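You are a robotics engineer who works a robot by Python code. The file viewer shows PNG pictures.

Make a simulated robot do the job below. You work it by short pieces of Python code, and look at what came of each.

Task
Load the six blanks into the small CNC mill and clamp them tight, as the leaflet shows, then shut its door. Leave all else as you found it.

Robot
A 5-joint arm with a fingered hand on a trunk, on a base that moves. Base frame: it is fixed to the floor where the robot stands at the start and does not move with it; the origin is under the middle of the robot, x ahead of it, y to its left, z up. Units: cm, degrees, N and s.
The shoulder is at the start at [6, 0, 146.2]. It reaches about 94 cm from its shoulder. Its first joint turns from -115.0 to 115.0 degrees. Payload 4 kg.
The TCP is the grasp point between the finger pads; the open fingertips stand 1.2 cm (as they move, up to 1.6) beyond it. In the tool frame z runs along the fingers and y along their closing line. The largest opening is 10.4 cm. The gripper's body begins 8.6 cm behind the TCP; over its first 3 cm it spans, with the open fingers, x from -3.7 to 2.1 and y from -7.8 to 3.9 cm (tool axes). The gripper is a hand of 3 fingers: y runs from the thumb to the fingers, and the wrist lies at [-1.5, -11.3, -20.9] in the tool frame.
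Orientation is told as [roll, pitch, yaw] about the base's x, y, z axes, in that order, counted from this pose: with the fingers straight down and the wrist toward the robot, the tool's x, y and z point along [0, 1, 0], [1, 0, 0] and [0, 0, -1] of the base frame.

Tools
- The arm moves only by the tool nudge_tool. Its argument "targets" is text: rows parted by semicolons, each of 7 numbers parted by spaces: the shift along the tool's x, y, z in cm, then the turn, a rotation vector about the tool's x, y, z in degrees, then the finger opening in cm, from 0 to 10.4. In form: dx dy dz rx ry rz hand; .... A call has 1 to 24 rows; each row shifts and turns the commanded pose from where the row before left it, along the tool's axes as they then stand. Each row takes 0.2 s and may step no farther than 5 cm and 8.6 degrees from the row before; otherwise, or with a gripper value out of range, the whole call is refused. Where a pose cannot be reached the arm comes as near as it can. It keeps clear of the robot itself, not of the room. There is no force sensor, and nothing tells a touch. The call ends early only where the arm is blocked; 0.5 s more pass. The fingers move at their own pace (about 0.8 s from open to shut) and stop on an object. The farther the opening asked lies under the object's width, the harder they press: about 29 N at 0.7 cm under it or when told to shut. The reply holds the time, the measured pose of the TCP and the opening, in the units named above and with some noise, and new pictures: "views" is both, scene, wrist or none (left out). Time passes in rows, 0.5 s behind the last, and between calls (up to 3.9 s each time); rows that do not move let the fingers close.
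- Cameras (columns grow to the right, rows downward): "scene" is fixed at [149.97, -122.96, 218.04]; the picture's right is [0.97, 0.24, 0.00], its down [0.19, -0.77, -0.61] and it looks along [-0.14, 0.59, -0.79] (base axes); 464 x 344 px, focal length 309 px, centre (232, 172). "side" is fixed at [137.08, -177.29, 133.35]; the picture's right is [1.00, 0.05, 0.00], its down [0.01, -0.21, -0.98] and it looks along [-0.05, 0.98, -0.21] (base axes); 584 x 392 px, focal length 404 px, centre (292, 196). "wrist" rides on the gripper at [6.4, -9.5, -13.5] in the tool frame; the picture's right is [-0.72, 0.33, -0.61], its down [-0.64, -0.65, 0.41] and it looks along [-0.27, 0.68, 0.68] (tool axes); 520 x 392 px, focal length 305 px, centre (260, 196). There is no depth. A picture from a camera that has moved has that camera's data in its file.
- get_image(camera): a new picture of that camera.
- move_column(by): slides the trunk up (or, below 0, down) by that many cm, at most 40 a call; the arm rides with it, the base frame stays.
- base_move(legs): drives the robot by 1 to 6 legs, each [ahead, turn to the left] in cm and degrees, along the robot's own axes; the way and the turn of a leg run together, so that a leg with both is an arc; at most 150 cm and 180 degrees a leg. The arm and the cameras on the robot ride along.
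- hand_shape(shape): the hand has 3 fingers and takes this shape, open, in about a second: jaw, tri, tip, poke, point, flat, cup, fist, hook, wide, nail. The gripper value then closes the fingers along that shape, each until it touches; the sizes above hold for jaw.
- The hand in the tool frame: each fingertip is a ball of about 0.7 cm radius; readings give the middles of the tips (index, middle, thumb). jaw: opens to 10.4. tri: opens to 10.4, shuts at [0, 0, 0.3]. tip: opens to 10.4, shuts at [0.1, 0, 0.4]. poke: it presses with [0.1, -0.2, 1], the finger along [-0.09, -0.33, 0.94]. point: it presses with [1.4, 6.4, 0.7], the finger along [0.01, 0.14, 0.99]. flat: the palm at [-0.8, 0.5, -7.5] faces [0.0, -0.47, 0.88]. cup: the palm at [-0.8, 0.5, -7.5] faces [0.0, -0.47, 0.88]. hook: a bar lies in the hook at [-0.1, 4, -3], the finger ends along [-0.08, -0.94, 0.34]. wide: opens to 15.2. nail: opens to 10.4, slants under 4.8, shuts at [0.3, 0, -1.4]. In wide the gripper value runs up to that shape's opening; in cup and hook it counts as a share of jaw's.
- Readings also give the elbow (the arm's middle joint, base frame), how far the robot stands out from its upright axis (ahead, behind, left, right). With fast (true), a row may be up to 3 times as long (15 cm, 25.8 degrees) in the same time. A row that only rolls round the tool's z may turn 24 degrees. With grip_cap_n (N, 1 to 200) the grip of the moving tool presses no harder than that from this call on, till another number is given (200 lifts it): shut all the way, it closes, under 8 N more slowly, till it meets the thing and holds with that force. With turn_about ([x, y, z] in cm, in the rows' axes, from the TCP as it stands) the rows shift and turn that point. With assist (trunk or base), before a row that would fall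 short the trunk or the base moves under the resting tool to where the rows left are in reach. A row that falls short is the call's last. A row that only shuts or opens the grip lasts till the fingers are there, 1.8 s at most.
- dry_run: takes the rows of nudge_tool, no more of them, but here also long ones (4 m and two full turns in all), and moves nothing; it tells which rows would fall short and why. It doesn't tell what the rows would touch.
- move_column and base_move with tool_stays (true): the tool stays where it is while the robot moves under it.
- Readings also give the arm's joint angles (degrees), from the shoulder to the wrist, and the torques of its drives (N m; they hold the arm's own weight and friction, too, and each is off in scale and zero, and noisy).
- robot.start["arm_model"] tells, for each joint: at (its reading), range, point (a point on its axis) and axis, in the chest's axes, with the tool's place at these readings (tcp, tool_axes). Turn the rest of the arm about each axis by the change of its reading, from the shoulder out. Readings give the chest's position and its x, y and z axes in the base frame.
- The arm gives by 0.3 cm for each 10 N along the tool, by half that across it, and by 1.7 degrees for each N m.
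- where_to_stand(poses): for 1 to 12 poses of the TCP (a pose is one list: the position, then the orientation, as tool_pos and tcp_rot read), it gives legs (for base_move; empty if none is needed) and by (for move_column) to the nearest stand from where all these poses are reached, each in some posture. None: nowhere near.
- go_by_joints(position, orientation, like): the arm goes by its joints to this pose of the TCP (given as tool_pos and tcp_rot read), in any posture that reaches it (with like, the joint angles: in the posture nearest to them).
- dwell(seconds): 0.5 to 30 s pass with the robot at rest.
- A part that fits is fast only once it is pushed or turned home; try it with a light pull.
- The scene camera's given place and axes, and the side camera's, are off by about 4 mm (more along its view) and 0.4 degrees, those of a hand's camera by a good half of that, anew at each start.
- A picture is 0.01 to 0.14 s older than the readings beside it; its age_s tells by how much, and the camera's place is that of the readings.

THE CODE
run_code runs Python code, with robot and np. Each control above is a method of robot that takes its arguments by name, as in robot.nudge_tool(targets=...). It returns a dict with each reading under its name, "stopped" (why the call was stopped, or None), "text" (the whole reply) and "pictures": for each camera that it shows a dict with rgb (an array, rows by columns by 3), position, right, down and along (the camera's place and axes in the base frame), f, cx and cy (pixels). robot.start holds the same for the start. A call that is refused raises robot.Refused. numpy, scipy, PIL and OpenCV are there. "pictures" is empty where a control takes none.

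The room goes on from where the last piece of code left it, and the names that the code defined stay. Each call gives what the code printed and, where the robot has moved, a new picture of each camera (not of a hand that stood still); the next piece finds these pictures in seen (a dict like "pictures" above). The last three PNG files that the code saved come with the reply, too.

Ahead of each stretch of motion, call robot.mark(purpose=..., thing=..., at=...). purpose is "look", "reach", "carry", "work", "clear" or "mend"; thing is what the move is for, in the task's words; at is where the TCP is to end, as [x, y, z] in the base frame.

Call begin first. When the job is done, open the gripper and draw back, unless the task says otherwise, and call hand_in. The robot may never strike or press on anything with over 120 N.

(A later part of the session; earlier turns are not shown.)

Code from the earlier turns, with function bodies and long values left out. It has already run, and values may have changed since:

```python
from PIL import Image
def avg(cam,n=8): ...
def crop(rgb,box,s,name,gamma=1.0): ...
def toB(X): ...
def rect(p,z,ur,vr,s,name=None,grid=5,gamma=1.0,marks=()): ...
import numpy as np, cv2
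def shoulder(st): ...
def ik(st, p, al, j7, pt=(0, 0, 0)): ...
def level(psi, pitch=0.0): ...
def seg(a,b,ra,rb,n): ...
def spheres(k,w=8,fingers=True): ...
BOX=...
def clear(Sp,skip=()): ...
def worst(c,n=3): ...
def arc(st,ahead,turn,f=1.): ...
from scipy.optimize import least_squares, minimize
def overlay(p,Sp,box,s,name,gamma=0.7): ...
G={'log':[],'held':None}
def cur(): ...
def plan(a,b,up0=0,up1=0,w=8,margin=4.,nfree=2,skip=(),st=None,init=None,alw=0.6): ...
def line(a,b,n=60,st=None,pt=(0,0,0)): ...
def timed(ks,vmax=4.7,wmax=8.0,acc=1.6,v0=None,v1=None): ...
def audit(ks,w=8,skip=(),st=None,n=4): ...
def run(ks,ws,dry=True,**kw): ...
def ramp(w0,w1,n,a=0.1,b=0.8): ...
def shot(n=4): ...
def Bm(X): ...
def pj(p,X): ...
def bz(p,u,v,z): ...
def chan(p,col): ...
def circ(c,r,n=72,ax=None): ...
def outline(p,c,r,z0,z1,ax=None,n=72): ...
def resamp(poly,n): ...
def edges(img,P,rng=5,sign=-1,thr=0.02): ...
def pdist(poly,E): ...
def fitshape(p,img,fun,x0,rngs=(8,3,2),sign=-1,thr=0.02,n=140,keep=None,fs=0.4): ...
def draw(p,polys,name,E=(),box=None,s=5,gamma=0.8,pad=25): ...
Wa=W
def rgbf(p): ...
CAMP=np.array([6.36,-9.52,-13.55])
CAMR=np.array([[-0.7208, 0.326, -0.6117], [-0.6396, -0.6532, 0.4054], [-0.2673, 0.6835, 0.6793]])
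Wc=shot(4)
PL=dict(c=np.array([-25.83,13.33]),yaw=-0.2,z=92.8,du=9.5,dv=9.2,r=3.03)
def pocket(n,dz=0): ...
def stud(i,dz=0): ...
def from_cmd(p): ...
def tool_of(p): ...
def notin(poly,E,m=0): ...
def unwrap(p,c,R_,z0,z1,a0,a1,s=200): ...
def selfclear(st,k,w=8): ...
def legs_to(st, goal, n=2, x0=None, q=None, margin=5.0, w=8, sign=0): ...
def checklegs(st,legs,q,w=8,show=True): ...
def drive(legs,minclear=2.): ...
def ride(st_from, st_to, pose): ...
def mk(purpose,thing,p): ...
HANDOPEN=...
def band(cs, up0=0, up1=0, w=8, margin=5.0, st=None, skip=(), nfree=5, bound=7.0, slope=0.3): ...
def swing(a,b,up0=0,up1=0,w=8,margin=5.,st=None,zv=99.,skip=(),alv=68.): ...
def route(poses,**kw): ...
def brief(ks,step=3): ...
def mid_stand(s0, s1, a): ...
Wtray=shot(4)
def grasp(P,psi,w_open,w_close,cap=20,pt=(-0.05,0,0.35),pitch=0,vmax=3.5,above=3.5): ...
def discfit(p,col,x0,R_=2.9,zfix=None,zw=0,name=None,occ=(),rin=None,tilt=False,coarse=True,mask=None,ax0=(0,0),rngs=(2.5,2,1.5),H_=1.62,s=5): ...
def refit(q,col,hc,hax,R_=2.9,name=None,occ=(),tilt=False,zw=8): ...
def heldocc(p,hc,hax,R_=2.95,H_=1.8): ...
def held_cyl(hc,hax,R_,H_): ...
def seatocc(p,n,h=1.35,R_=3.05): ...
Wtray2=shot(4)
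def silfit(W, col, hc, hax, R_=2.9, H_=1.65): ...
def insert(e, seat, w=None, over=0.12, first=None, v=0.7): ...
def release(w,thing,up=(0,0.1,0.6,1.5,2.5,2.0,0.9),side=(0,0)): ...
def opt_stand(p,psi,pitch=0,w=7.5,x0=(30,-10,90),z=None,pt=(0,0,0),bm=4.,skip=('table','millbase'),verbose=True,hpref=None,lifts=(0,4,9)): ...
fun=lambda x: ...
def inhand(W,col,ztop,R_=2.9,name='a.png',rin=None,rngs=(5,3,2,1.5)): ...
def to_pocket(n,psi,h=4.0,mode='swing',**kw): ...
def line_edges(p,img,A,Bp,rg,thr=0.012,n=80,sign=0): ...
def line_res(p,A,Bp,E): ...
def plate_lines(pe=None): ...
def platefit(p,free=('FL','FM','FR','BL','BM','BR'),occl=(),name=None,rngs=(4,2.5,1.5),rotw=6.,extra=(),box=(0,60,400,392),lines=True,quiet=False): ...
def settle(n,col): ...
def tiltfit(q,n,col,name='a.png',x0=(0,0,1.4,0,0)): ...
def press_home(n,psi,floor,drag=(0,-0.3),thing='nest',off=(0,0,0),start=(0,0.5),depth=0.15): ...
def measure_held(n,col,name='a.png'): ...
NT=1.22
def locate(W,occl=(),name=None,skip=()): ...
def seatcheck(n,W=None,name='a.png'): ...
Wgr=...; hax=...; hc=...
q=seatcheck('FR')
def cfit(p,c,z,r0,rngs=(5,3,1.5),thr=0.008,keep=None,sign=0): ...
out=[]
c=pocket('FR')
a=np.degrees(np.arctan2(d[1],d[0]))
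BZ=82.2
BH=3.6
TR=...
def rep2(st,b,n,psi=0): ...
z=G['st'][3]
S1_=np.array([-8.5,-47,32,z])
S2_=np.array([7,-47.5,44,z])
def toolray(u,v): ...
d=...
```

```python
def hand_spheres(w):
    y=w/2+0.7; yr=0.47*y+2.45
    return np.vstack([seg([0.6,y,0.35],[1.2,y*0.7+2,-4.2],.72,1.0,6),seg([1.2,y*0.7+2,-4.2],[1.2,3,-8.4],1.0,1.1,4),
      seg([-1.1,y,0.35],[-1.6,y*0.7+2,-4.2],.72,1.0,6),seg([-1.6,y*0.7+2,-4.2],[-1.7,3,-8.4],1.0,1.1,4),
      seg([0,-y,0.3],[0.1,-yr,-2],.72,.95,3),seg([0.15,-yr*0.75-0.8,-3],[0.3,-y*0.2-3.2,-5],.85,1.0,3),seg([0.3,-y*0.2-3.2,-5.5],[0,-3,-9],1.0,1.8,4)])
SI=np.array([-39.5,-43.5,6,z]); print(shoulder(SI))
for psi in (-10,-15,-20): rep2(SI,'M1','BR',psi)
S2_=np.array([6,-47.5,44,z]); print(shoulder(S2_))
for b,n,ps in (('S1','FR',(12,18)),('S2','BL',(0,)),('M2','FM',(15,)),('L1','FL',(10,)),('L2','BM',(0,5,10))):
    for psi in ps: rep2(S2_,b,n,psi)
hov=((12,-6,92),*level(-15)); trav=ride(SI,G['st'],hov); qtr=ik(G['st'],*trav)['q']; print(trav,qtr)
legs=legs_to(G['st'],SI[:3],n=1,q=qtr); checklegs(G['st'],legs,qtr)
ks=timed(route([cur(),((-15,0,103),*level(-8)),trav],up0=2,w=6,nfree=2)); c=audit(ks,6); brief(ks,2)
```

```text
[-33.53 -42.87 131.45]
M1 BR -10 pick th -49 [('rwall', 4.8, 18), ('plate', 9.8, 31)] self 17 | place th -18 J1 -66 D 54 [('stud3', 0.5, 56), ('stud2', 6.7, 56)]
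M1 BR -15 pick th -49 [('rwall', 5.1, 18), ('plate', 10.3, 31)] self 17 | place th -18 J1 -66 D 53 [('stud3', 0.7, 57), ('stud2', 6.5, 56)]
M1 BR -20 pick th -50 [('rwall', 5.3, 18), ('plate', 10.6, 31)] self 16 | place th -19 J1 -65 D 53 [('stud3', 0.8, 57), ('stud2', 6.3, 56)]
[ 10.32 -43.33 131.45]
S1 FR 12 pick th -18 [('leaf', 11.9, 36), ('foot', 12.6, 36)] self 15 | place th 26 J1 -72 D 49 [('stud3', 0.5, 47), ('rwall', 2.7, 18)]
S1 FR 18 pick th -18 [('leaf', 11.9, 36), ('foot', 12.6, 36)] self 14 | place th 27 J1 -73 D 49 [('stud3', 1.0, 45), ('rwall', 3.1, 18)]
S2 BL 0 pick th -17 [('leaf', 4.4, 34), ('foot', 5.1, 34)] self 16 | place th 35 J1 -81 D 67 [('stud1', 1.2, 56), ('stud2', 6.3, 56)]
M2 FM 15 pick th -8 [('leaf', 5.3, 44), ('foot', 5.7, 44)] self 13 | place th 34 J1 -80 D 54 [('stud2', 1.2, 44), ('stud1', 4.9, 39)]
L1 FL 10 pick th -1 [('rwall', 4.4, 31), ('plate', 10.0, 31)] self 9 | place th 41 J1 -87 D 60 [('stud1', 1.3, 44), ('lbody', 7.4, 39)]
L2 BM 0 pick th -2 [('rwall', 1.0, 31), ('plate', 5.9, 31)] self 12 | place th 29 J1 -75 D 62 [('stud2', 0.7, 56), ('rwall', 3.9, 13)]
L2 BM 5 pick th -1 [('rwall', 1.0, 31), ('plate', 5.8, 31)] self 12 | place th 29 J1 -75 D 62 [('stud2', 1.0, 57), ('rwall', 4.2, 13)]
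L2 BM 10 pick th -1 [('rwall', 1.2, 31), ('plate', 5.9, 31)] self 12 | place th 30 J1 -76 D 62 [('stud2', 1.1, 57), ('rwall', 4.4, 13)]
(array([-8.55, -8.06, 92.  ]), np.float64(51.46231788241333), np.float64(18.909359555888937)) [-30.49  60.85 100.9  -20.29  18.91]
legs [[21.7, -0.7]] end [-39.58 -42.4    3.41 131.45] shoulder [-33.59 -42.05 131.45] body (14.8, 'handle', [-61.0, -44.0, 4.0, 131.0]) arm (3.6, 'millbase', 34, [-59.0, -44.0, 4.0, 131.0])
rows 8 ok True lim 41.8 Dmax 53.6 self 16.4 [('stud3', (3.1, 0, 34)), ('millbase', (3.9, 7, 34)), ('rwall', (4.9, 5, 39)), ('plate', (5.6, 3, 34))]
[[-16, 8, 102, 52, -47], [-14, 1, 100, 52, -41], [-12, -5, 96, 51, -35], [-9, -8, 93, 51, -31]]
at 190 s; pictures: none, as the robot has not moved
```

```python
hov=((13,-9,95),*level(-15)); trav=ride(SI,G['st'],hov); qtr=ik(G['st'],*trav)['q']
legs=[[22,0]]; c2=checklegs(G['st'],legs,qtr,6)
ks=timed(route([cur(),((-15,0,103),*level(-8)),trav],up0=2,w=6,nfree=2)); c=audit(ks,6)
if c>2.5 and c2>4.5:
    mk('reach','medium blank',(18,4.9,81.5))
    run(ks,ramp(6.1,5.6,len(ks))); drive(legs)
    ks=timed(plan(cur(),((18,4.9,86.5),*level(-15)),up1=5,w=5.6,nfree=0)); c=audit(ks,5.6)
    if c>2.5:
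        run(ks,5.6); W=shot(5); q=from_cmd(W)
        X=discfit(q,None,[18,4.9,BZ],R_=2.1,zw=0.01,coarse=False,rngs=(6,3,2,1.5),name='a.png')
        for b in ('L1','L2','M2'): discfit(q,None,[*TR[b][:2],BZ],R_=TR[b][2],zw=0.01,coarse=False,rngs=(6,3,2,1.5))
```

```text
legs [[22, 0]] end [-39.33 -42.26   4.1  131.45] shoulder [-33.34 -41.83 131.45] body (14.8, 'handle', [-61.0, -44.0, 4.0, 131.0]) arm (6.8, 'rwall', 31, [-43.0, -43.0, 4.0, 131.0])
rows 8 ok True lim 40.5 Dmax 53.5 self 16.4 [('stud3', (3.2, 0, 34)), ('rwall', (4.9, 3, 49)), ('plate', (6.7, 3, 34)), ('millbase', (7.7, 5, 34))]
t 191.6 stopped None tcp [ -7.9  -11.21  95.34] meas-cmd [-0.24 -0.13  0.34] rot err [ 0.17 -0.05 -0.19] w 5.67 q [-27.2  54.9 106.6 -20.3  19.1] al 51.2 th -58.7 tq [  0.73 -19.65  -4.41  -0.69  -0.08] st [-61.27 -43.83   4.1  131.45]
legs [[22, 0]] end [-39.33 -42.26   4.1  131.45] shoulder [-33.34 -41.83 131.45] body (14.8, 'handle', [-61.0, -44.0, 4.0, 131.0]) arm (7.1, 'rwall', 31, [-43.0, -43.0, 4.0, 131.0])
t 193.6 stopped None tcp [14.16 -9.21 95.28] meas-cmd [0. 0. 0.] rot err [0. 0. 0.] w 5.67 q [-27.2  54.9 106.6 -20.3  19. ] al 51.2 th -58.4 tq [  0.56 -19.13  -4.55  -0.68   0.02] st [-39.06 -41.93   4.4  131.5 ]
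rows 7 ok True lim 43.1 Dmax 61.7 self 16.6 [('tray', (2.9, 6, 44)), ('rwall', (4.1, 2, 31)), ('table', (7.2, 6, 44)), ('plate', (12.5, 6, 31))]
t 196.1 stopped None tcp [18.1   4.75 86.44] meas-cmd [ 0.1  -0.15 -0.06] rot err [ 0.1   0.15 -0.1 ] w 5.67 q [-35.5  79.1  67.7  -5.3  19. ] al 51.5 th -50.1 tq [  0.76 -22.4   -6.25  -0.79  -0.02] st [-39.09 -41.94   4.4  131.48]
disc [18.02  5.19 81.63] tilt [-0.  0.] n 121 132 rms 0.29
disc [ 9.75  4.85 83.78] tilt [ 0. -0.] n 48 58 rms 0.34
disc [ 9.99 13.41 81.71] tilt [ 0. -0.] n 82 85 rms 0.23
disc [18.02 13.43 81.66] tilt [ 0. -0.] n 119 130 rms 0.31
at 196 s; pictures: scene, wrist, side, a.png
```

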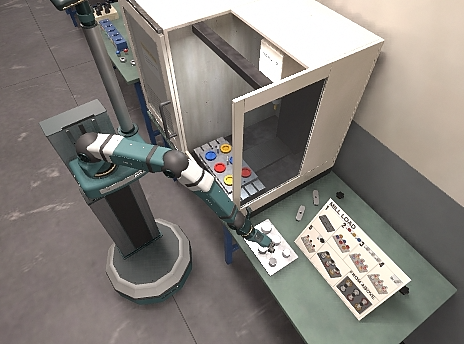

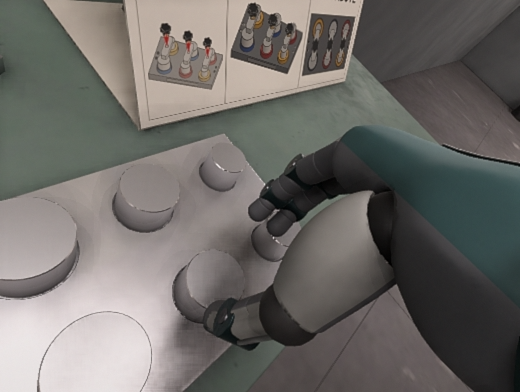

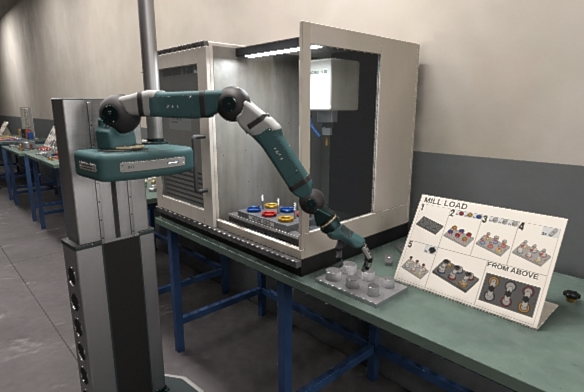

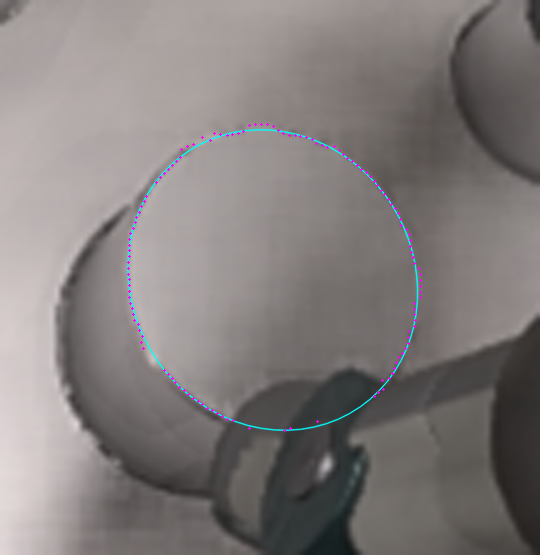

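```python
for zz in (81.7,82.0,82.3):
    print(zz)
    for b in ('M1','M2','S2'):
        print(' ',b,[cfit(Wx,TR[b][:2],zz,TR[b][2],keep=lambda E:notin(HANDOPEN,E,1))[0].round(2).tolist() for Wx in (W,Wtray,Wtray2)])
print(toB(W['position']),toB(Wtray['position']))
```

```text
81.7
  M1 [[18.15, 5.05, 2.08], [18.04, 5.12, 2.08], [18.03, 5.28, 2.1]]
  M2 [[18.2, 13.24, 2.09], [18.08, 13.27, 2.15], [18.01, 13.37, 2.14]]
  S2 [[26.12, 13.16, 1.74], [26.08, 13.24, 1.74], [25.94, 13.45, 1.67]]
82.0
  M1 [[18.0, 5.03, 2.05], [18.02, 4.98, 2.05], [18.01, 5.09, 2.07]]
  M2 [[18.04, 13.09, 2.05], [18.05, 13.0, 2.12], [18.0, 13.06, 2.11]]
  S2 [[25.84, 13.01, 1.71], [25.96, 12.99, 1.69], [25.81, 13.14, 1.64]]
82.3
  M1 [[17.84, 5.01, 2.02], [18.0, 4.84, 2.01], [17.99, 4.89, 2.04]]
  M2 [[17.88, 12.95, 2.02], [18.03, 12.73, 2.09], [17.98, 12.76, 2.08]]
  S2 [[25.56, 12.87, 1.68], [25.81, 12.71, 1.67], [25.69, 12.84, 1.62]]
[  8.1    3.93 100.96] [ 16.57  -3.99 100.79]
at 196 s; pictures: none, as the robot has not moved
```

```python
BZ=81.95
TR={'S1':(25.87,5.0,1.7),'S2':(25.9,13.05,1.7),'M1':(18.0,5.03,2.1),'M2':(18.03,13.07,2.1),'L1':(10.1,5.0,2.5),'L2':(10.15,13.1,2.5)}
def pick_blank(b,psi,W,wo):
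    global hc,hax,Wgr,RB_
    RB_=TR[b][2]; q=from_cmd(W)
    X=discfit(q,None,[*TR[b][:2],BZ],R_=RB_-0.04,zw=60,coarse=False,rngs=(6,3,2,1.5))
    if np.hypot(*(X[:2]-TR[b][:2]))>0.5: raise RuntimeError('odd fit')
    r=grasp([X[0],X[1],BZ-0.85],psi,wo,2*RB_-1.3,above=2.5); print(r['fingertips'])
    Wgr=shot(5); hc,hax=inhand(Wgr,None,BZ,R_=RB_-0.04,rngs=(4,3,2,1.5)); G['held']=held_cyl(hc,hax,RB_,3.5)
pick_blank('M1',-15,W,5.6); crop(Wgr['rgb'],(160,170,320,350),5,'b.png',1.0)
```

```text
disc [17.85  5.17 81.95] tilt [-0.  0.] n 121 131 rms 0.29
rows 4 ok True lim 57.4 Dmax 64.0 self 16.0 [('rwall', (4.7, 3, 18)), ('plate', (10.1, 3, 31)), ('leaf', (12.7, 3, 34)), ('foot', (13.4, 3, 34))]
t 198.4 stopped None tcp [18.02  5.02 81.45] meas-cmd [ 0.17 -0.13 -0.  ] rot err [-0.   -0.11 -0.12] w 3.67 q [-35.7  87.4  59.4  -5.4  18.8] al 51.4 th -49.9 tq [  0.61 -22.99  -6.59  -0.93   0.01] st [-39.1  -41.95   4.4  131.47]
[[0.55, 2.55, 0.44], [-1.16, 2.38, 0.25], [0.07, -2.35, 0.18]]
disc [17.97  5.21 81.95] tilt [-0. -0.] n 76 97 rms 0.38
in tool [ 0.1   0.12 -0.49] axis [ 0.2  -0.   -0.98]
at 198 s; pictures: scene, wrist, side, a.png, b.png
```

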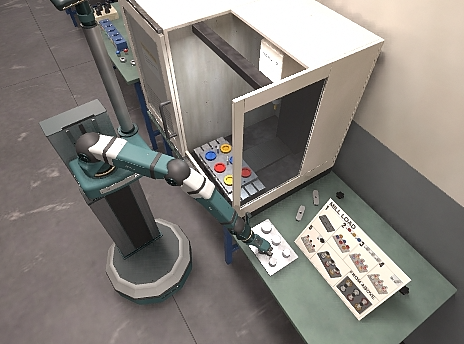

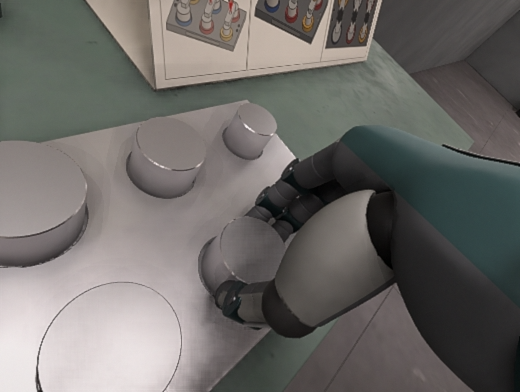

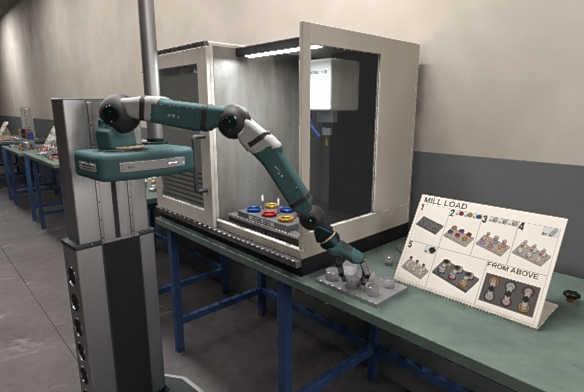

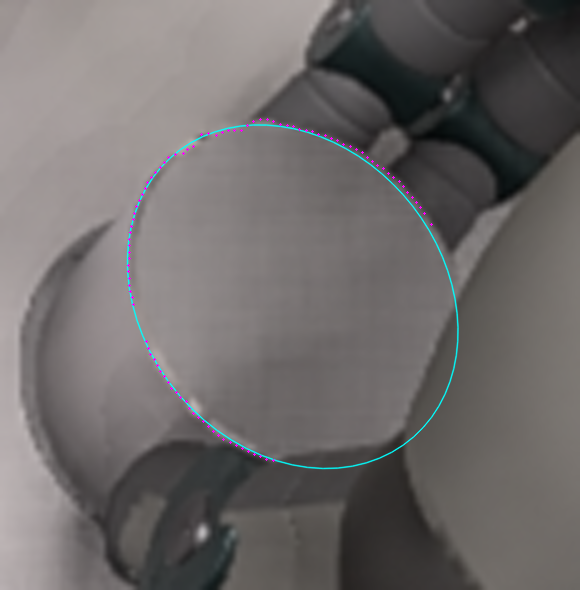

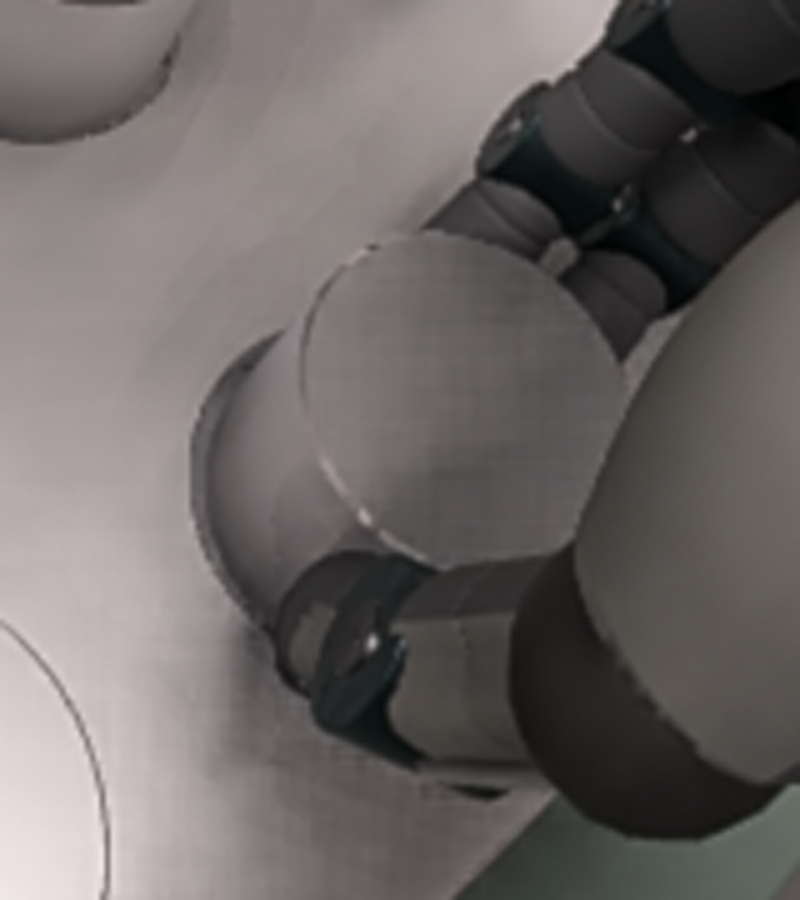

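```python
def carry_blank(n,psi,h=6.6,margin=4.5,zv=101,alv=68,up=3.2):
    G['alj']=level(psi); tgt=ik(G['st'],pocket(n,h+3.6),*level(psi),pt=hc); p0,al,j7=cur(); a=(p0+[0,0,up],*level(psi))
    path=line((p0,al,j7),a,20)+swing(a,(tgt['p'],*level(psi)),up0=4,up1=3,w=2*RB_-0.6,zv=zv,margin=margin,alv=alv)[1:]+line((tgt['p'],*level(psi)),(tgt['p']-[0,0,3.6],*level(psi)),20)[1:]
    ks=timed(path,v0=0.8,v1=0.7,acc=1.4); c=audit(ks[3:],2*RB_-0.6); brief(ks,3); return ks,c
mk('carry','medium blank',pocket('BR',3.5))
ks,c=carry_blank('BR',-15,alv=55,zv=102)
if c>0.6:
    run(ks,G['w']); W=shot(6); q=locate(W,[heldocc(W,hc,hax,RB_+0.15,3.6)],'a.png'); crop(W['rgb'],(150,170,330,360),5,'b.png',0.9); print(G['r']['fingertips'])
```

```text
rows 17 ok True lim 9.5 Dmax 56.0 self 5.7 [('rwall', (-0.6, 1, 31)), ('stud3', (1.3, 16, 55)), ('plate', (3.0, 16, 87)), ('tray', (5.3, 0, 86))]
[[18, 5, 82, 51, -36], [15, 2, 91, 51, -36], [6, -6, 97, 51, -35], [-6, -9, 101, 54, -43], [-15, 1, 103, 52, -59], [-16, 14, 105, 51, -66], [-16, 18, 99, 51, -67]]
at 198 s; pictures: none, as the robot has not moved
```

```python
psi=-15; L_=level(psi); G['alj']=L_; tgt=ik(G['st'],pocket('BR',10.2),*L_,pt=hc); p0,al,j7=cur(); a=(p0+[0,0,3.2],*L_)
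path=line((p0,al,j7),a,20)+route([a,((13,-8,94),*L_),((2,-15,99),*L_),((-12,-12,102),*L_),((-17,3,105),*L_),(tgt['p'],*L_)],up0=3,up1=3,w=3.6,nfree=6,margin=4.5)[1:]+line((tgt['p'],*L_),(tgt['p']-[0,0,3.6],*L_),20)[1:]
ks=timed(path,v0=0.8,v1=0.7,acc=1.4); c=audit(ks[3:],3.6); brief(ks,2)
if c>0.6:
    run(ks,G['w']); W=shot(6); q=locate(W,[heldocc(W,hc,hax,RB_+0.15,3.6)],'a.png'); crop(W['rgb'],(150,170,330,360),5,'b.png',0.9); print(G['r']['fingertips'])
```

```text
rows 17 ok True lim 6.2 Dmax 56.6 self 4.5 [('stud3', (1.3, 16, 55)), ('plate', (3.0, 16, 87)), ('rwall', (4.4, 1, 31)), ('tray', (4.6, 0, 83))]
[[18, 5, 82, 51, -36], [18, 4, 88, 51, -35], [16, -4, 92, 51, -30], [8, -8, 96, 50, -32], [0, -8, 99, 49, -38], [-9, -6, 103, 48, -47], [-13, 1, 106, 49, -57], [-15, 10, 106, 50, -63], [-16, 18, 103, 51, -67], [-16, 18, 99, 51, -67]]
t 202.7 stopped None tcp [-16.15  17.71  98.52] meas-cmd [-0.1  -0.24  0.01] rot err [-0.08 -0.12  0.1 ] w 3.37 q [-67.1  54.   98.7 -11.2  18.7] al 51.5 th -18.5 tq [  0.98 -20.83  -5.46  -1.     0.  ] st [-39.11 -41.95   4.4  131.47]
platefit [ 0.17  0.2   0.01  0.11  0.08 -0.1 ] n 198 209 rms 0.27
[[0.59, 2.4, 0.37], [-1.15, 2.31, 0.26], [0.06, -2.41, 0.37]]
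at 203 s; pictures: scene, wrist, side, a.png, b.png
```

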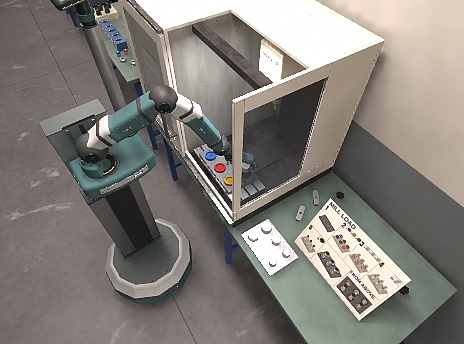

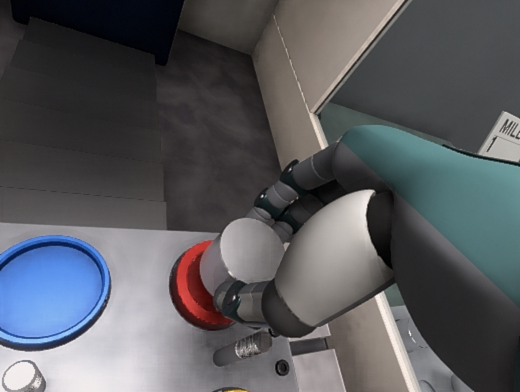

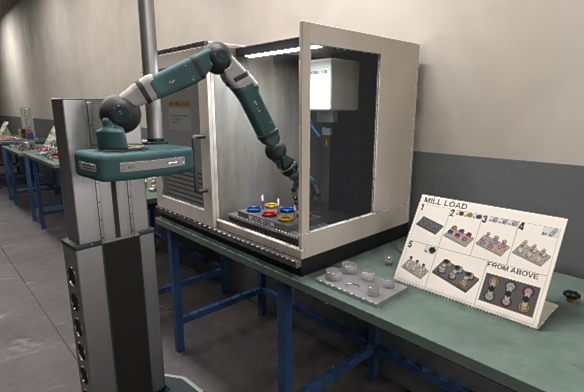

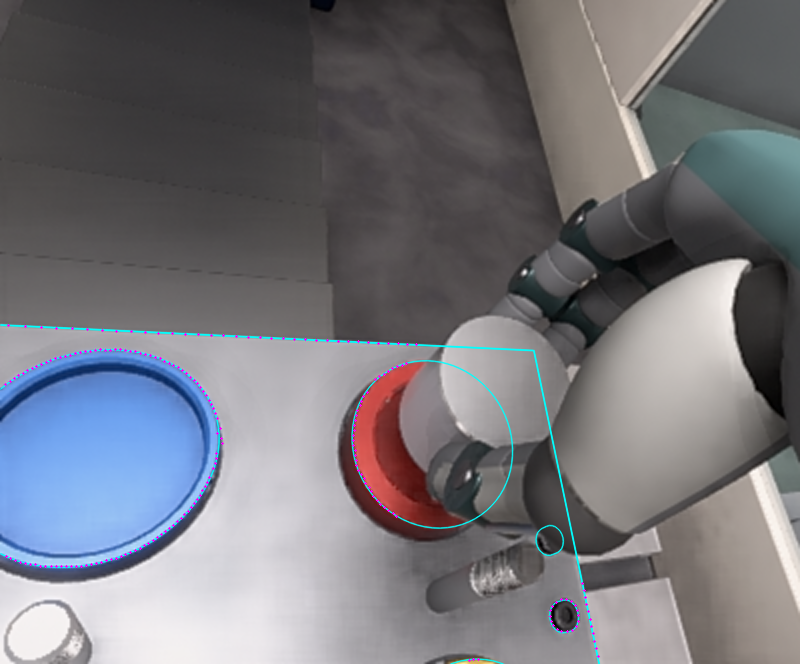

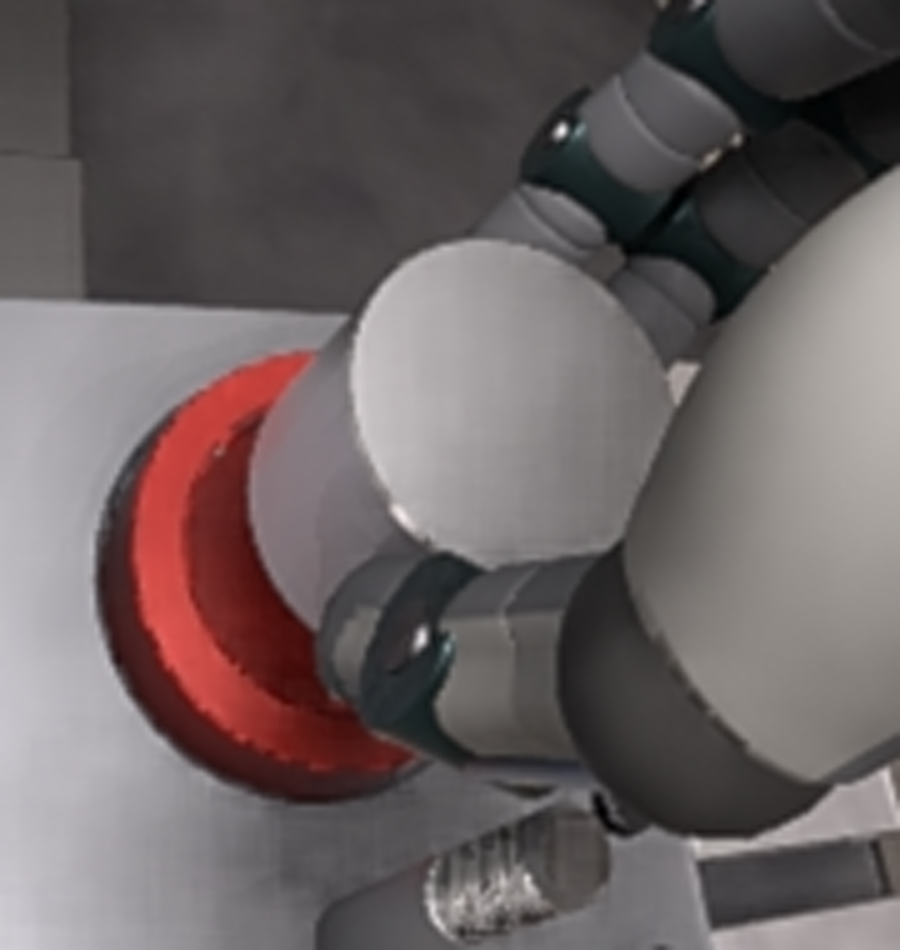

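```python
lib10=r'''
HANDFRONT2=np.array([[283,245],[305,212],[340,195],[340,132],[360,120],[520,150],[520,392],[440,392],[385,315],[310,348],[240,335],[211,310],[212,288],[225,278],[262,278],[272,276],[275,262]],np.float32)
def cylfit(q,hc,hax,R_,H_,Hw=100.,tw=15.,zw=10.,name='b.png',mask=None,occ=()):
    tp,tR=tool_of(q); X0=tp+tR@hc; a0=tR@hax; a0=a0[:2]/a0[2]; x=np.array([*X0,*a0,H_]); ig=rgbf(q); mask=HANDFRONT2 if mask is None else mask
    occ=list(occ)+[outline(q,stud(i),0.55,PL['z']+1,PL['z']+6.3) for i in range(3) if 2<(Bm(stud(i,6.3))-q['position'])@q['along']<(Bm(X0)-q['position'])@q['along']-1]
    sh=lambda x:(outline(q,x[:2],R_,x[2]-x[5],x[2]-0.04,(x[3],x[4],1)),pj(q,circ(x[:3],R_-0.04,72,(x[3],x[4],1))))
    for rg in (5,3,2,1.5):
        s=sh(x); E0=edges(ig,resamp(s[0],160),rg,0,0.012); E1=edges(ig,resamp(s[1],120),min(rg,3),0,0.012)
        E0=E0[pdist(s[1],E0)>3]; Es=[E0,E1]
        for o in [mask]+occ: Es=[E[notin(o,E,1)] for E in Es]
        def res(x):
            d=np.concatenate([pdist(s,E) for s,E in zip(sh(x),Es)]); c=max(0.4,rg/5)
            return np.r_[np.sign(d)*c*np.sqrt(np.log1p((d/c)**2)),(x[2]-X0[2])*zw,(x[3:5]-a0)*tw,(x[5]-H_)*Hw]
        x=least_squares(res,x).x
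    d=np.concatenate([pdist(s,E) for s,E in zip(sh(x),Es)]); ax=np.array([x[3],x[4],1]); ax/=np.linalg.norm(ax)
    if name: draw(q,list(sh(x)),name,np.vstack(Es),s=5)
    print('cyl top(tool)',(x[:3]-tp)@tR,'tilt',np.degrees(x[3:5]),'H %.2f'%x[5],'n',[len(E) for E in Es],int((abs(d)<.8).sum()),'rms %.2f'%np.sqrt((d[abs(d)<.8]**2).mean()))
    return x[:3],ax,x[5]
'''
open('lib10.py','w').write(lib10); exec(lib10)
for Hw,tw in ((0.01,1000),(0.01,5)):
    T,ax,H_=cylfit(q,hc,hax,RB_,3.1,Hw=Hw,tw=tw); print('top',T-pocket('BR'),'bottom',T-ax*H_-pocket('BR'))
for H0 in (3.0,3.2,3.4):
    T,ax,H_=cylfit(q,hc,hax,RB_,H0,Hw=100,tw=5,name=None); print('top',T-pocket('BR'),'bottom',T-ax*H_-pocket('BR'))
D2=avg('side',4); overlay(D2,np.array([[*(T-ax*H_),0.1],[*T,0.1]]),(275,175,320,225),14,'c.png',0.9)
```

```text
cyl top(tool) [ 0.04  0.12 -0.47] tilt [-0.17 -0.01] H 3.35 n [42, 66] 102 rms 0.25
top [ 0.15 -0.1   6.46] bottom [ 0.16 -0.1   3.11]
cyl top(tool) [ 0.05  0.07 -0.52] tilt [ 0.67 -0.64] H 3.26 n [41, 66] 106 rms 0.17
top [ 0.12 -0.14  6.52] bottom [ 0.08 -0.11  3.26]
cyl top(tool) [ 0.11 -0.06 -0.68] tilt [1.78 0.18] H 3.00 n [41, 65] 106 rms 0.27
top [ 0.03 -0.23  6.68] bottom [-0.06 -0.24  3.68]
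cyl top(tool) [ 0.07  0.04 -0.56] tilt [ 0.93 -0.42] H 3.20 n [41, 65] 105 rms 0.15
top [ 0.1  -0.17  6.56] bottom [ 0.05 -0.14  3.36]
cyl top(tool) [ 0.02  0.14 -0.42] tilt [ 0.05 -1.17] H 3.40 n [42, 66] 106 rms 0.20
top [ 0.17 -0.09  6.42] bottom [ 0.17 -0.02  3.02]
at 203 s; pictures: b.png, c.png
```

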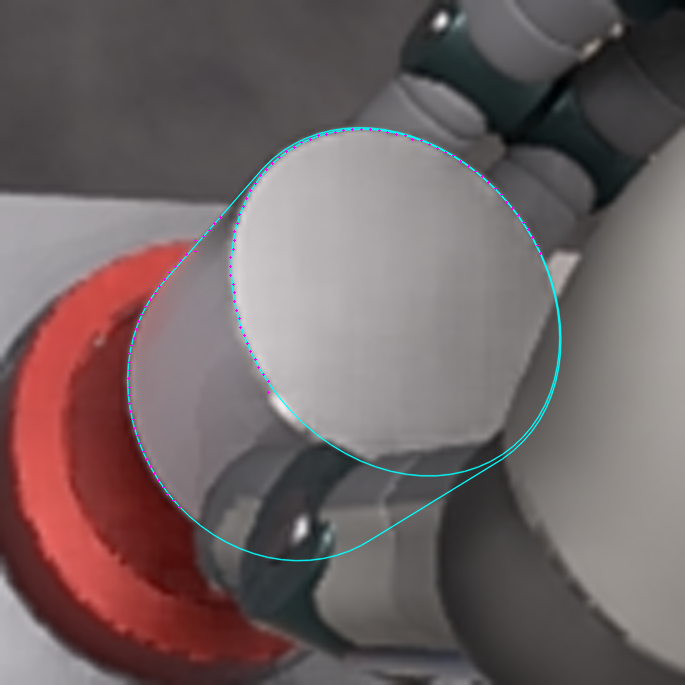

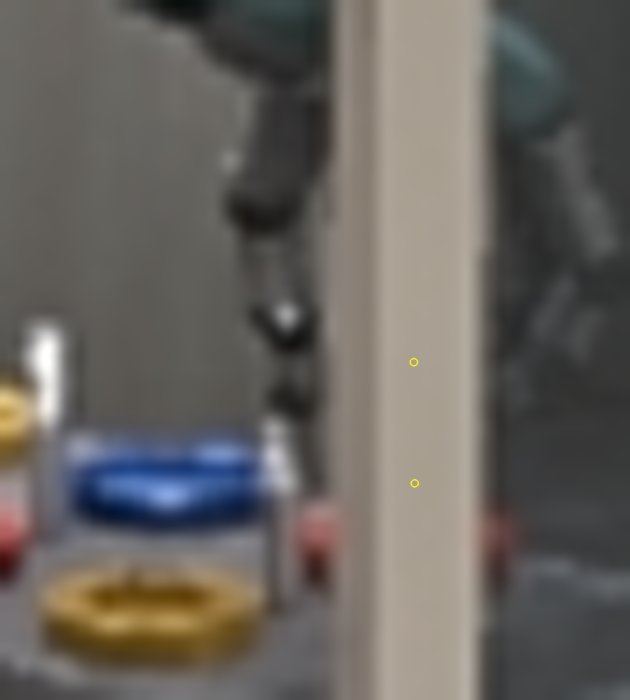

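```python
BH=3.4; BT=4.02
T,ax,H_=cylfit(q,hc,hax,RB_,3.32,Hw=100,tw=20,name=None); bot=T-ax*3.3-pocket('BR'); e=np.array([bot[0],bot[1],T[2]-PL['z']]); print(e)
hcn=(T-tool_of(q)[0])@tool_of(q)[1]
r=insert(e,BT,over=0.05,first=1.0)
def settle_blank(n):
    W=shot(4); q=locate(W,[heldocc(W,hc,hax,RB_+0.15,3.6)]); tp,tR=tool_of(q); c=pocket(n); print('top by hand',tp+tR@hcn-c,'tool-cmd',tp-W['cp'])
    X=discfit(q,None,tp+tR@hcn,R_=RB_-0.04,zw=30,coarse=False,mask=HANDFRONT2,tilt=True); print('top seen',X-c)
    draw(q,[pj(q,circ(c+[0,0,NT],RB_+0.17)),outline(q,c,RB_,c[2]+NT,c[2]+BT)],'b.png',s=5)
settle_blank('BR')
```

```text
cyl top(tool) [ 0.04  0.1  -0.48] tilt [ 0.39 -0.82] H 3.32 n [41, 66] 105 rms 0.17
[ 0.12 -0.07  6.47]
t 204.2 stopped None tcp [-16.38  17.93  95.95] meas-cmd [-0.21 -0.09 -0.06] rot err [-0.03 -0.04  0.08] w 3.37 q [-67.2  57.6  96.9 -13.   18.9] al 51.5 th -18.4 tq [  0.15 -20.84  -5.9   -0.81   0.  ] st [-39.11 -41.95   4.4  131.47]
platefit [ 0.22  0.17  0.1   0.13  0.14 -0.06] n 202 203 rms 0.25
top by hand [0.01 0.02 3.97] tool-cmd [ 0.09 -0.   -0.1 ]
disc [-15.97  18.06  96.38] tilt [ 0.44 -0.57] n 85 85 rms 0.12
top seen [0.02 0.01 3.97]
at 204 s; pictures: scene, wrist, side, b.png
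```

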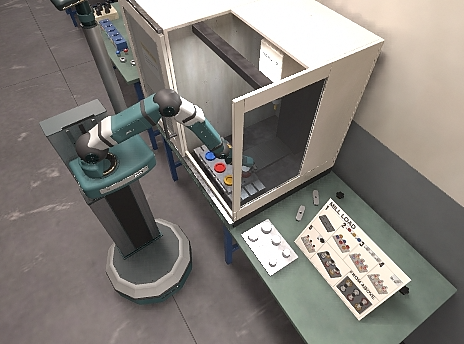

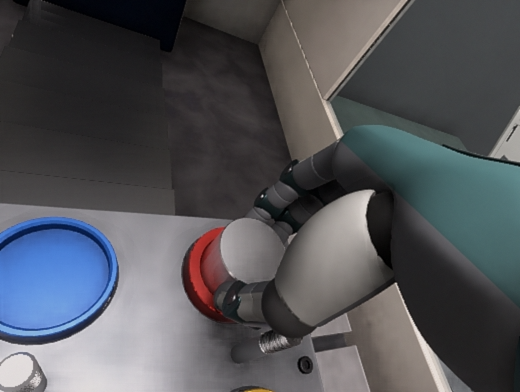

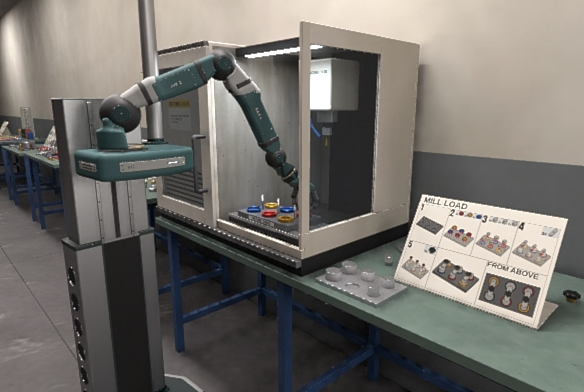

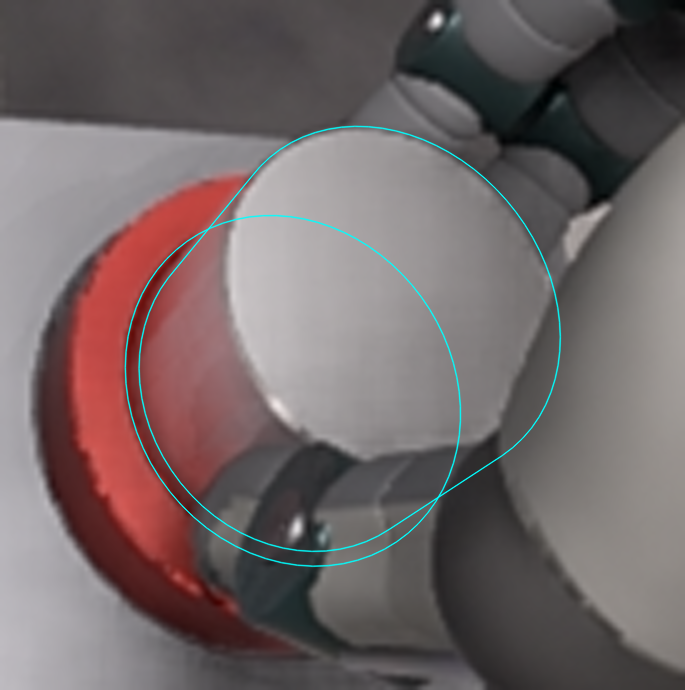

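```python
r=release(4.5,'medium blank',up=(-0.05,0,0.15,0.6,1.3,1.8,1.2,0.5))
BLANK={}
def blankcheck(n,R_):
    W=shot(4); c=pocket(n); occ=[outline(W,pocket(m),rr+0.1,PL['z']+1,PL['z']+4.1) for m,rr in {**BLANK,n:R_}.items() if (Bm(pocket(m,4))-W['position'])@W['along']>4]
    q=locate(W,occ); X=discfit(q,None,c+[0,0,4.0],R_=R_-0.04,zw=3,coarse=False,tilt=True,rngs=(3,2,1.5)); print('top',X-c); BLANK[n]=R_
    draw(q,[pj(q,circ(c+[0,0,NT],2.9)),outline(q,c,R_,c[2]+NT,c[2]+BT)],'b.png',s=5); BOX['b'+n]=(c[0]-R_*.85,c[0]+R_*.85,c[1]-R_*.85,c[1]+R_*.85,c[2],c[2]+4.0); return q
q=blankcheck('BR',2.1)
S2_=np.array([6,-47.5,44,G['st'][3]])
hov=((24,-6,97),*level(0)); trav=ride(S2_,G['st'],hov); qtr=ik(G['st'],*trav)['q']; print(trav,qtr)
legs=legs_to(G['st'],S2_[:3],q=qtr,x0=[[20,-40],[28,80]],margin=7); c2=checklegs(G['st'],legs,qtr,5)
```

```text
t 206.8 stopped None tcp [-16.25  17.67 101.51] meas-cmd [-0.08 -0.35  0.  ] rot err [-0.03 -0.04  0.08] w 4.49 q [-67.2  49.6 100.4  -8.6  18.9] al 51.4 th -18.4 tq [  0.55 -19.25  -5.62  -0.71  -0.05] st [-39.12 -41.95   4.4  131.47]
platefit [ 0.21  0.05  0.04  0.07  0.06 -0.08] n 222 230 rms 0.26
disc [-16.12  17.89  96.3 ] tilt [0.24 1.03] n 118 120 rms 0.19
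top [-0.14 -0.16  3.89]
(array([  1.21, -21.45,  97.  ]), np.float64(53.0010777846664), np.float64(-0.0)) [-23.69  43.49 138.77 -39.26  -0.  ]
legs [[54.4, -14.7], [-9.8, 54.3]] end [  6.   -47.5   43.99 131.47] shoulder [ 10.32 -43.33 131.47] body (10.0, 'leg1', [-16.0, -41.0, -2.0, 131.0]) arm (14.0, 'tray', 34, [6.0, -47.0, 44.0, 131.0])
at 207 s; pictures: scene, wrist, side, b.png
```

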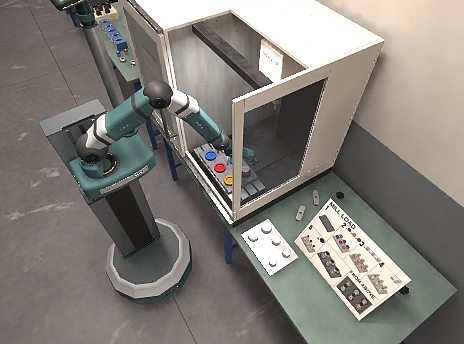

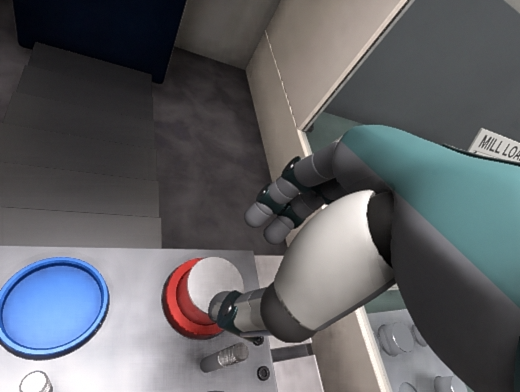

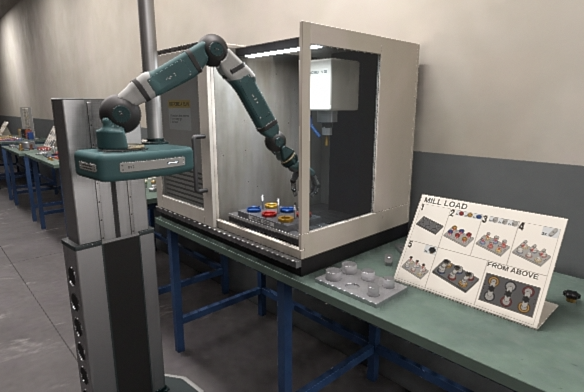

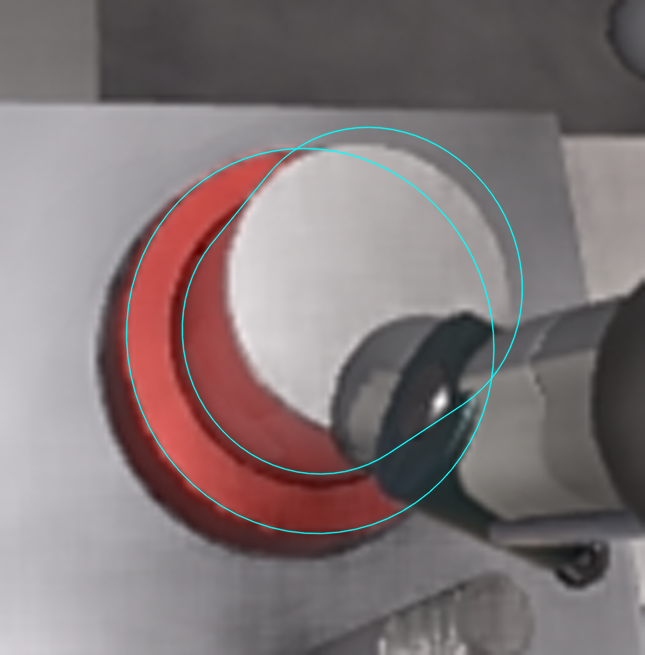

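```python
BT=3.62; BH=3.2
def two_legs(st,goal,a2):
    f=lambda x:(arc(arc(st,x[0],x[1]),a2,x[2])-np.r_[goal[:3],st[3]])[:3]
    x=least_squares(f,[np.linalg.norm(goal[:2]-st[:2])*np.sign(a2),0,0]).x; return [[x[0],x[1]],[a2,x[2]]]
S2_=np.array([6,-47,42,G['st'][3]])
legs=two_legs(G['st'],S2_,14); c2=checklegs(G['st'],legs,qtr,5)
hov=((26,0,95),*level(0)); trav=ride(S2_,G['st'],hov); qtr=ik(G['st'],*trav)['q']; print(trav,qtr); c2=checklegs(G['st'],legs,qtr,5)
ks=timed(route([cur(),((-15,2,104),*level(-8)),((-8,-12,100),*level(0)),trav],up0=2,w=4.8,nfree=3)); c=audit(ks,4.8); brief(ks,2)
def hover_blank(b,psi,wo,path=None,h=4.5):
    ks=timed(plan(cur(),((*TR[b][:2],BZ+h),*level(psi)),up1=4,w=wo,nfree=0) if path is None else path); c=audit(ks,wo)
    if c<0.9: raise RuntimeError('too close')
    run(ks,ramp(G['w'],wo,len(ks),0.3,0.9)); return shot(5)
if c>2.5 and c2>4.5:
    mk('reach','small blank',(25.9,13,81.3))
    run(ks,4.8); drive(legs); W=hover_blank('S2',0,4.8); pick_blank('S2',0,W,4.8)
```

```text
legs [[33.2, -32.3], [14.0, 69.9]] end [  6.   -47.    42.   131.47] shoulder [ 10.46 -42.99 131.47] body (12.3, 'leg1', [-23.0, -43.0, -12.0, 131.0]) arm (14.1, 'tray', 34, [6.0, -47.0, 42.0, 131.0])
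(array([  5.41, -16.91,  95.  ]), np.float64(53.0010777846664), np.float64(-0.0)) [-26.23  48.77 126.96 -32.73  -0.  ]
legs [[33.2, -32.3], [14.0, 69.9]] end [  6.   -47.    42.   131.47] shoulder [ 10.46 -42.99 131.47] body (12.3, 'leg1', [-23.0, -43.0, -12.0, 131.0]) arm (11.6, 'tray', 34, [6.0, -47.0, 39.0, 131.0])
rows 13 ok True lim 6.8 Dmax 49.3 self 3.9 [('stud3', (3.3, 0, 54)), ('rwall', (5.0, 5, 49)), ('bBR', (5.1, 0, 44)), ('stud2', (7.7, 0, 54))]
[[-16, 17, 103, 51, -67], [-15, 10, 104, 50, -64], [-14, 1, 104, 49, -58], [-10, -7, 101, 50, -49], [-3, -12, 98, 51, -38], [3, -15, 96, 53, -29], [5, -17, 95, 53, -26]]
t 209.9 stopped None tcp [  5.29 -17.07  95.1 ] meas-cmd [-0.12 -0.15  0.1 ] rot err [-0.19  0.12  0.17] w 4.78 q [-26.2  48.7 127.  -32.6  -0.1] al 53.1 th -59.4 tq [  0.79 -16.62  -2.35  -0.8   -0.02] st [-39.12 -41.95   4.4  131.47]
legs [[33.2, -32.3], [14.0, 69.9]] end [  6.   -47.    42.   131.47] shoulder [ 10.46 -42.99 131.47] body (12.3, 'leg1', [-23.0, -43.0, -12.0, 131.0]) arm (11.7, 'tray', 34, [5.0, -48.0, 36.0, 131.0])
t 215.1 stopped None tcp [25.38  0.12 95.09] meas-cmd [0. 0. 0.] rot err [0. 0. 0.] w 4.78 q [-26.1  48.7 127.  -32.6  -0.3] al 53.1 th -21.3 tq [  0.09 -16.78  -2.6   -0.8    0.06] st [  5.56 -46.96  42.6  131.45]
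rows 7 ok True lim 22.5 Dmax 52.6 self 14.1 [('tray', (3.1, 6, 34)), ('fin2', (6.3, 6, 39)), ('leaf', (6.6, 6, 34)), ('table', (7.4, 6, 34))]
t 217.0 stopped None tcp [25.96 13.14 86.31] meas-cmd [ 0.06  0.09 -0.14] rot err [-0.03 -0.1   0.17] w 4.81 q [-30.2  69.   94.1 -20.1  -0.4] al 53.0 th -17.2 tq [  0.87 -20.3   -4.19  -0.67  -0.05] st [  5.56 -46.96  42.6  131.45]
disc [25.92 13.04 81.95] tilt [-0. -0.] n 121 125 rms 0.31
rows 4 ok True lim 53.9 Dmax 55.1 self 15.7 [('leaf', (4.1, 3, 34)), ('foot', (4.7, 3, 34)), ('fin2', (6.3, 3, 39)), ('rwall', (14.3, 3, 31))]
t 219.5 stopped None tcp [25.95 13.08 81.32] meas-cmd [ 0.08  0.02 -0.13] rot err [-0.03 -0.1   0.25] w 2.87 q [-30.3  76.9  87.8 -21.7  -0.3] al 53.0 th -17.1 tq [  0.69 -20.9   -4.16  -0.85  -0.04] st [  5.55 -46.95  42.6  131.45]
[[0.57, 2.07, 0.44], [-1.12, 1.98, 0.28], [0.05, -2.08, 0.27]]
disc [26.21 13.24 81.95] tilt [-0. -0.] n 90 97 rms 0.25
in tool [-0.27  0.28 -0.5 ] axis [-0. -0. -1.]
at 220 s; pictures: scene, wrist, side, a.png
```

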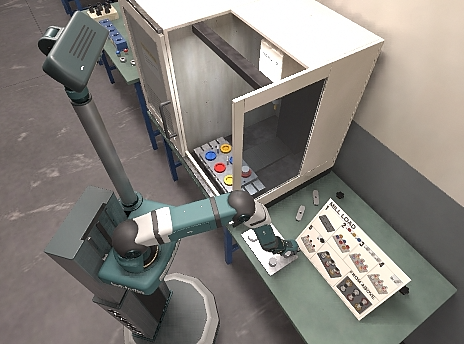

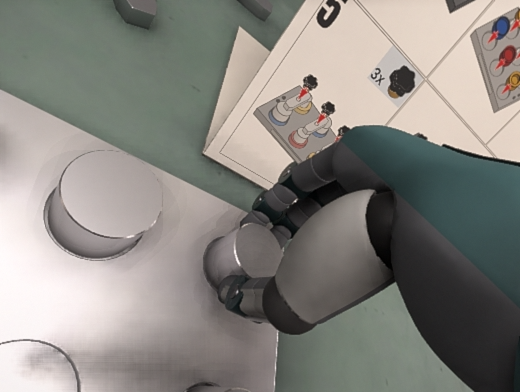

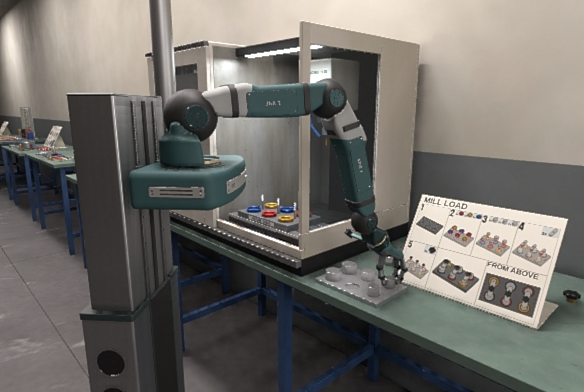

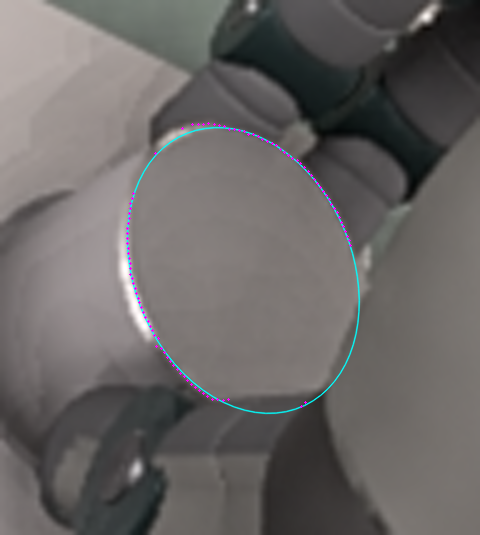

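```python
def zoff(n=2):
    S=G['shots'][-n:]; return float(np.mean([(s['tp']-s['cp'])[2] for s in S]+[(tool_of(s)[0]-s['cp'])[2] for s in S]))
def fix_hc():
    global hc
    dz=zoff(); d=hc-CAMP; s=dz/(d@hax); hc=hc-d*s; print('dz %.2f'%dz,'hc',hc)
fix_hc()
def measure_blank(n):
    global hcn
    W=shot(5); occ=[heldocc(W,hc,hax,RB_+0.15,3.4)]+[outline(W,pocket(m),rr+0.1,PL['z']+1,PL['z']+3.7) for m,rr in BLANK.items() if (Bm(pocket(m,4))-W['position'])@W['along']>4]
    q=locate(W,occ,'a.png'); T,ax,H_=cylfit(q,hc,hax,RB_,3.22,Hw=100,tw=15); bot=T-ax*3.2-pocket(n); e=np.array([bot[0],bot[1],T[2]-PL['z']]); tp,tR=tool_of(q); hcn=(T-tp)@tR
    print('bottom offset',e,'tool-cmd',tp-W['cp']); return e
def settle_blank(n):
    W=shot(4); occ=[heldocc(W,hc,hax,RB_+0.15,3.4)]+[outline(W,pocket(m),rr+0.1,PL['z']+1,PL['z']+3.7) for m,rr in BLANK.items() if (Bm(pocket(m,4))-W['position'])@W['along']>4]
    q=locate(W,occ); tp,tR=tool_of(q); c=pocket(n); print('top by hand',tp+tR@hcn-c,'tool-cmd',tp-W['cp'])
    X=discfit(q,None,tp+tR@hcn,R_=RB_-0.04,zw=30,coarse=False,mask=HANDFRONT2,tilt=True); print('top seen',X-c)
    draw(q,[pj(q,circ(c+[0,0,NT],RB_+0.17)),outline(q,c,RB_,c[2]+NT,X[2])],'c.png',s=4); return X-c,(tp-W['cp'])
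mk('carry','small blank',pocket('BL',3.2))
ks,c=carry_blank('BL',0,h=6.0)
if c>0.9:
    run(ks,G['w']); e=measure_blank('BL')
```

```text
dz -0.15 hc [-0.19  0.16 -0.65]
rows 22 ok True lim 4.7 Dmax 65.8 self 2.3 [('stud1', (1.2, 21, 56)), ('plate', (2.3, 21, 85)), ('tray', (4.1, 0, 85)), ('rwall', (4.3, 8, 21))]
[[26, 13, 82, 53, -30], [22, 9, 90, 56, -33], [13, -1, 93, 63, -41], [4, -10, 97, 70, -55], [-7, -9, 103, 68, -72], [-16, 1, 106, 62, -77], [-26, 10, 106, 57, -80], [-35, 18, 103, 53, -83], [-35, 18, 98, 53, -83]]
t 226.7 stopped None tcp [-35.61  18.13  97.71] meas-cmd [-0.26  0.18 -0.05] rot err [-0.1  -0.2   0.16] w 2.82 q [-83.3  75.3  50.6  17.2  -0.1] al 53.1 th 35.9 tq [  0.72 -24.78  -7.9   -0.87  -0.04] st [  5.55 -46.98  42.6  131.45]
platefit [0.04 0.01 0.02 0.04 0.02 0.05] n 221 244 rms 0.31
cyl top(tool) [-0.19  0.16 -0.69] tilt [0.02 0.97] H 3.22 n [53, 64] 114 rms 0.21
bottom offset [-0.35  0.07  6.04] tool-cmd [-0.34  0.13  0.  ]
at 227 s; pictures: scene, wrist, side, a.png, b.png
```

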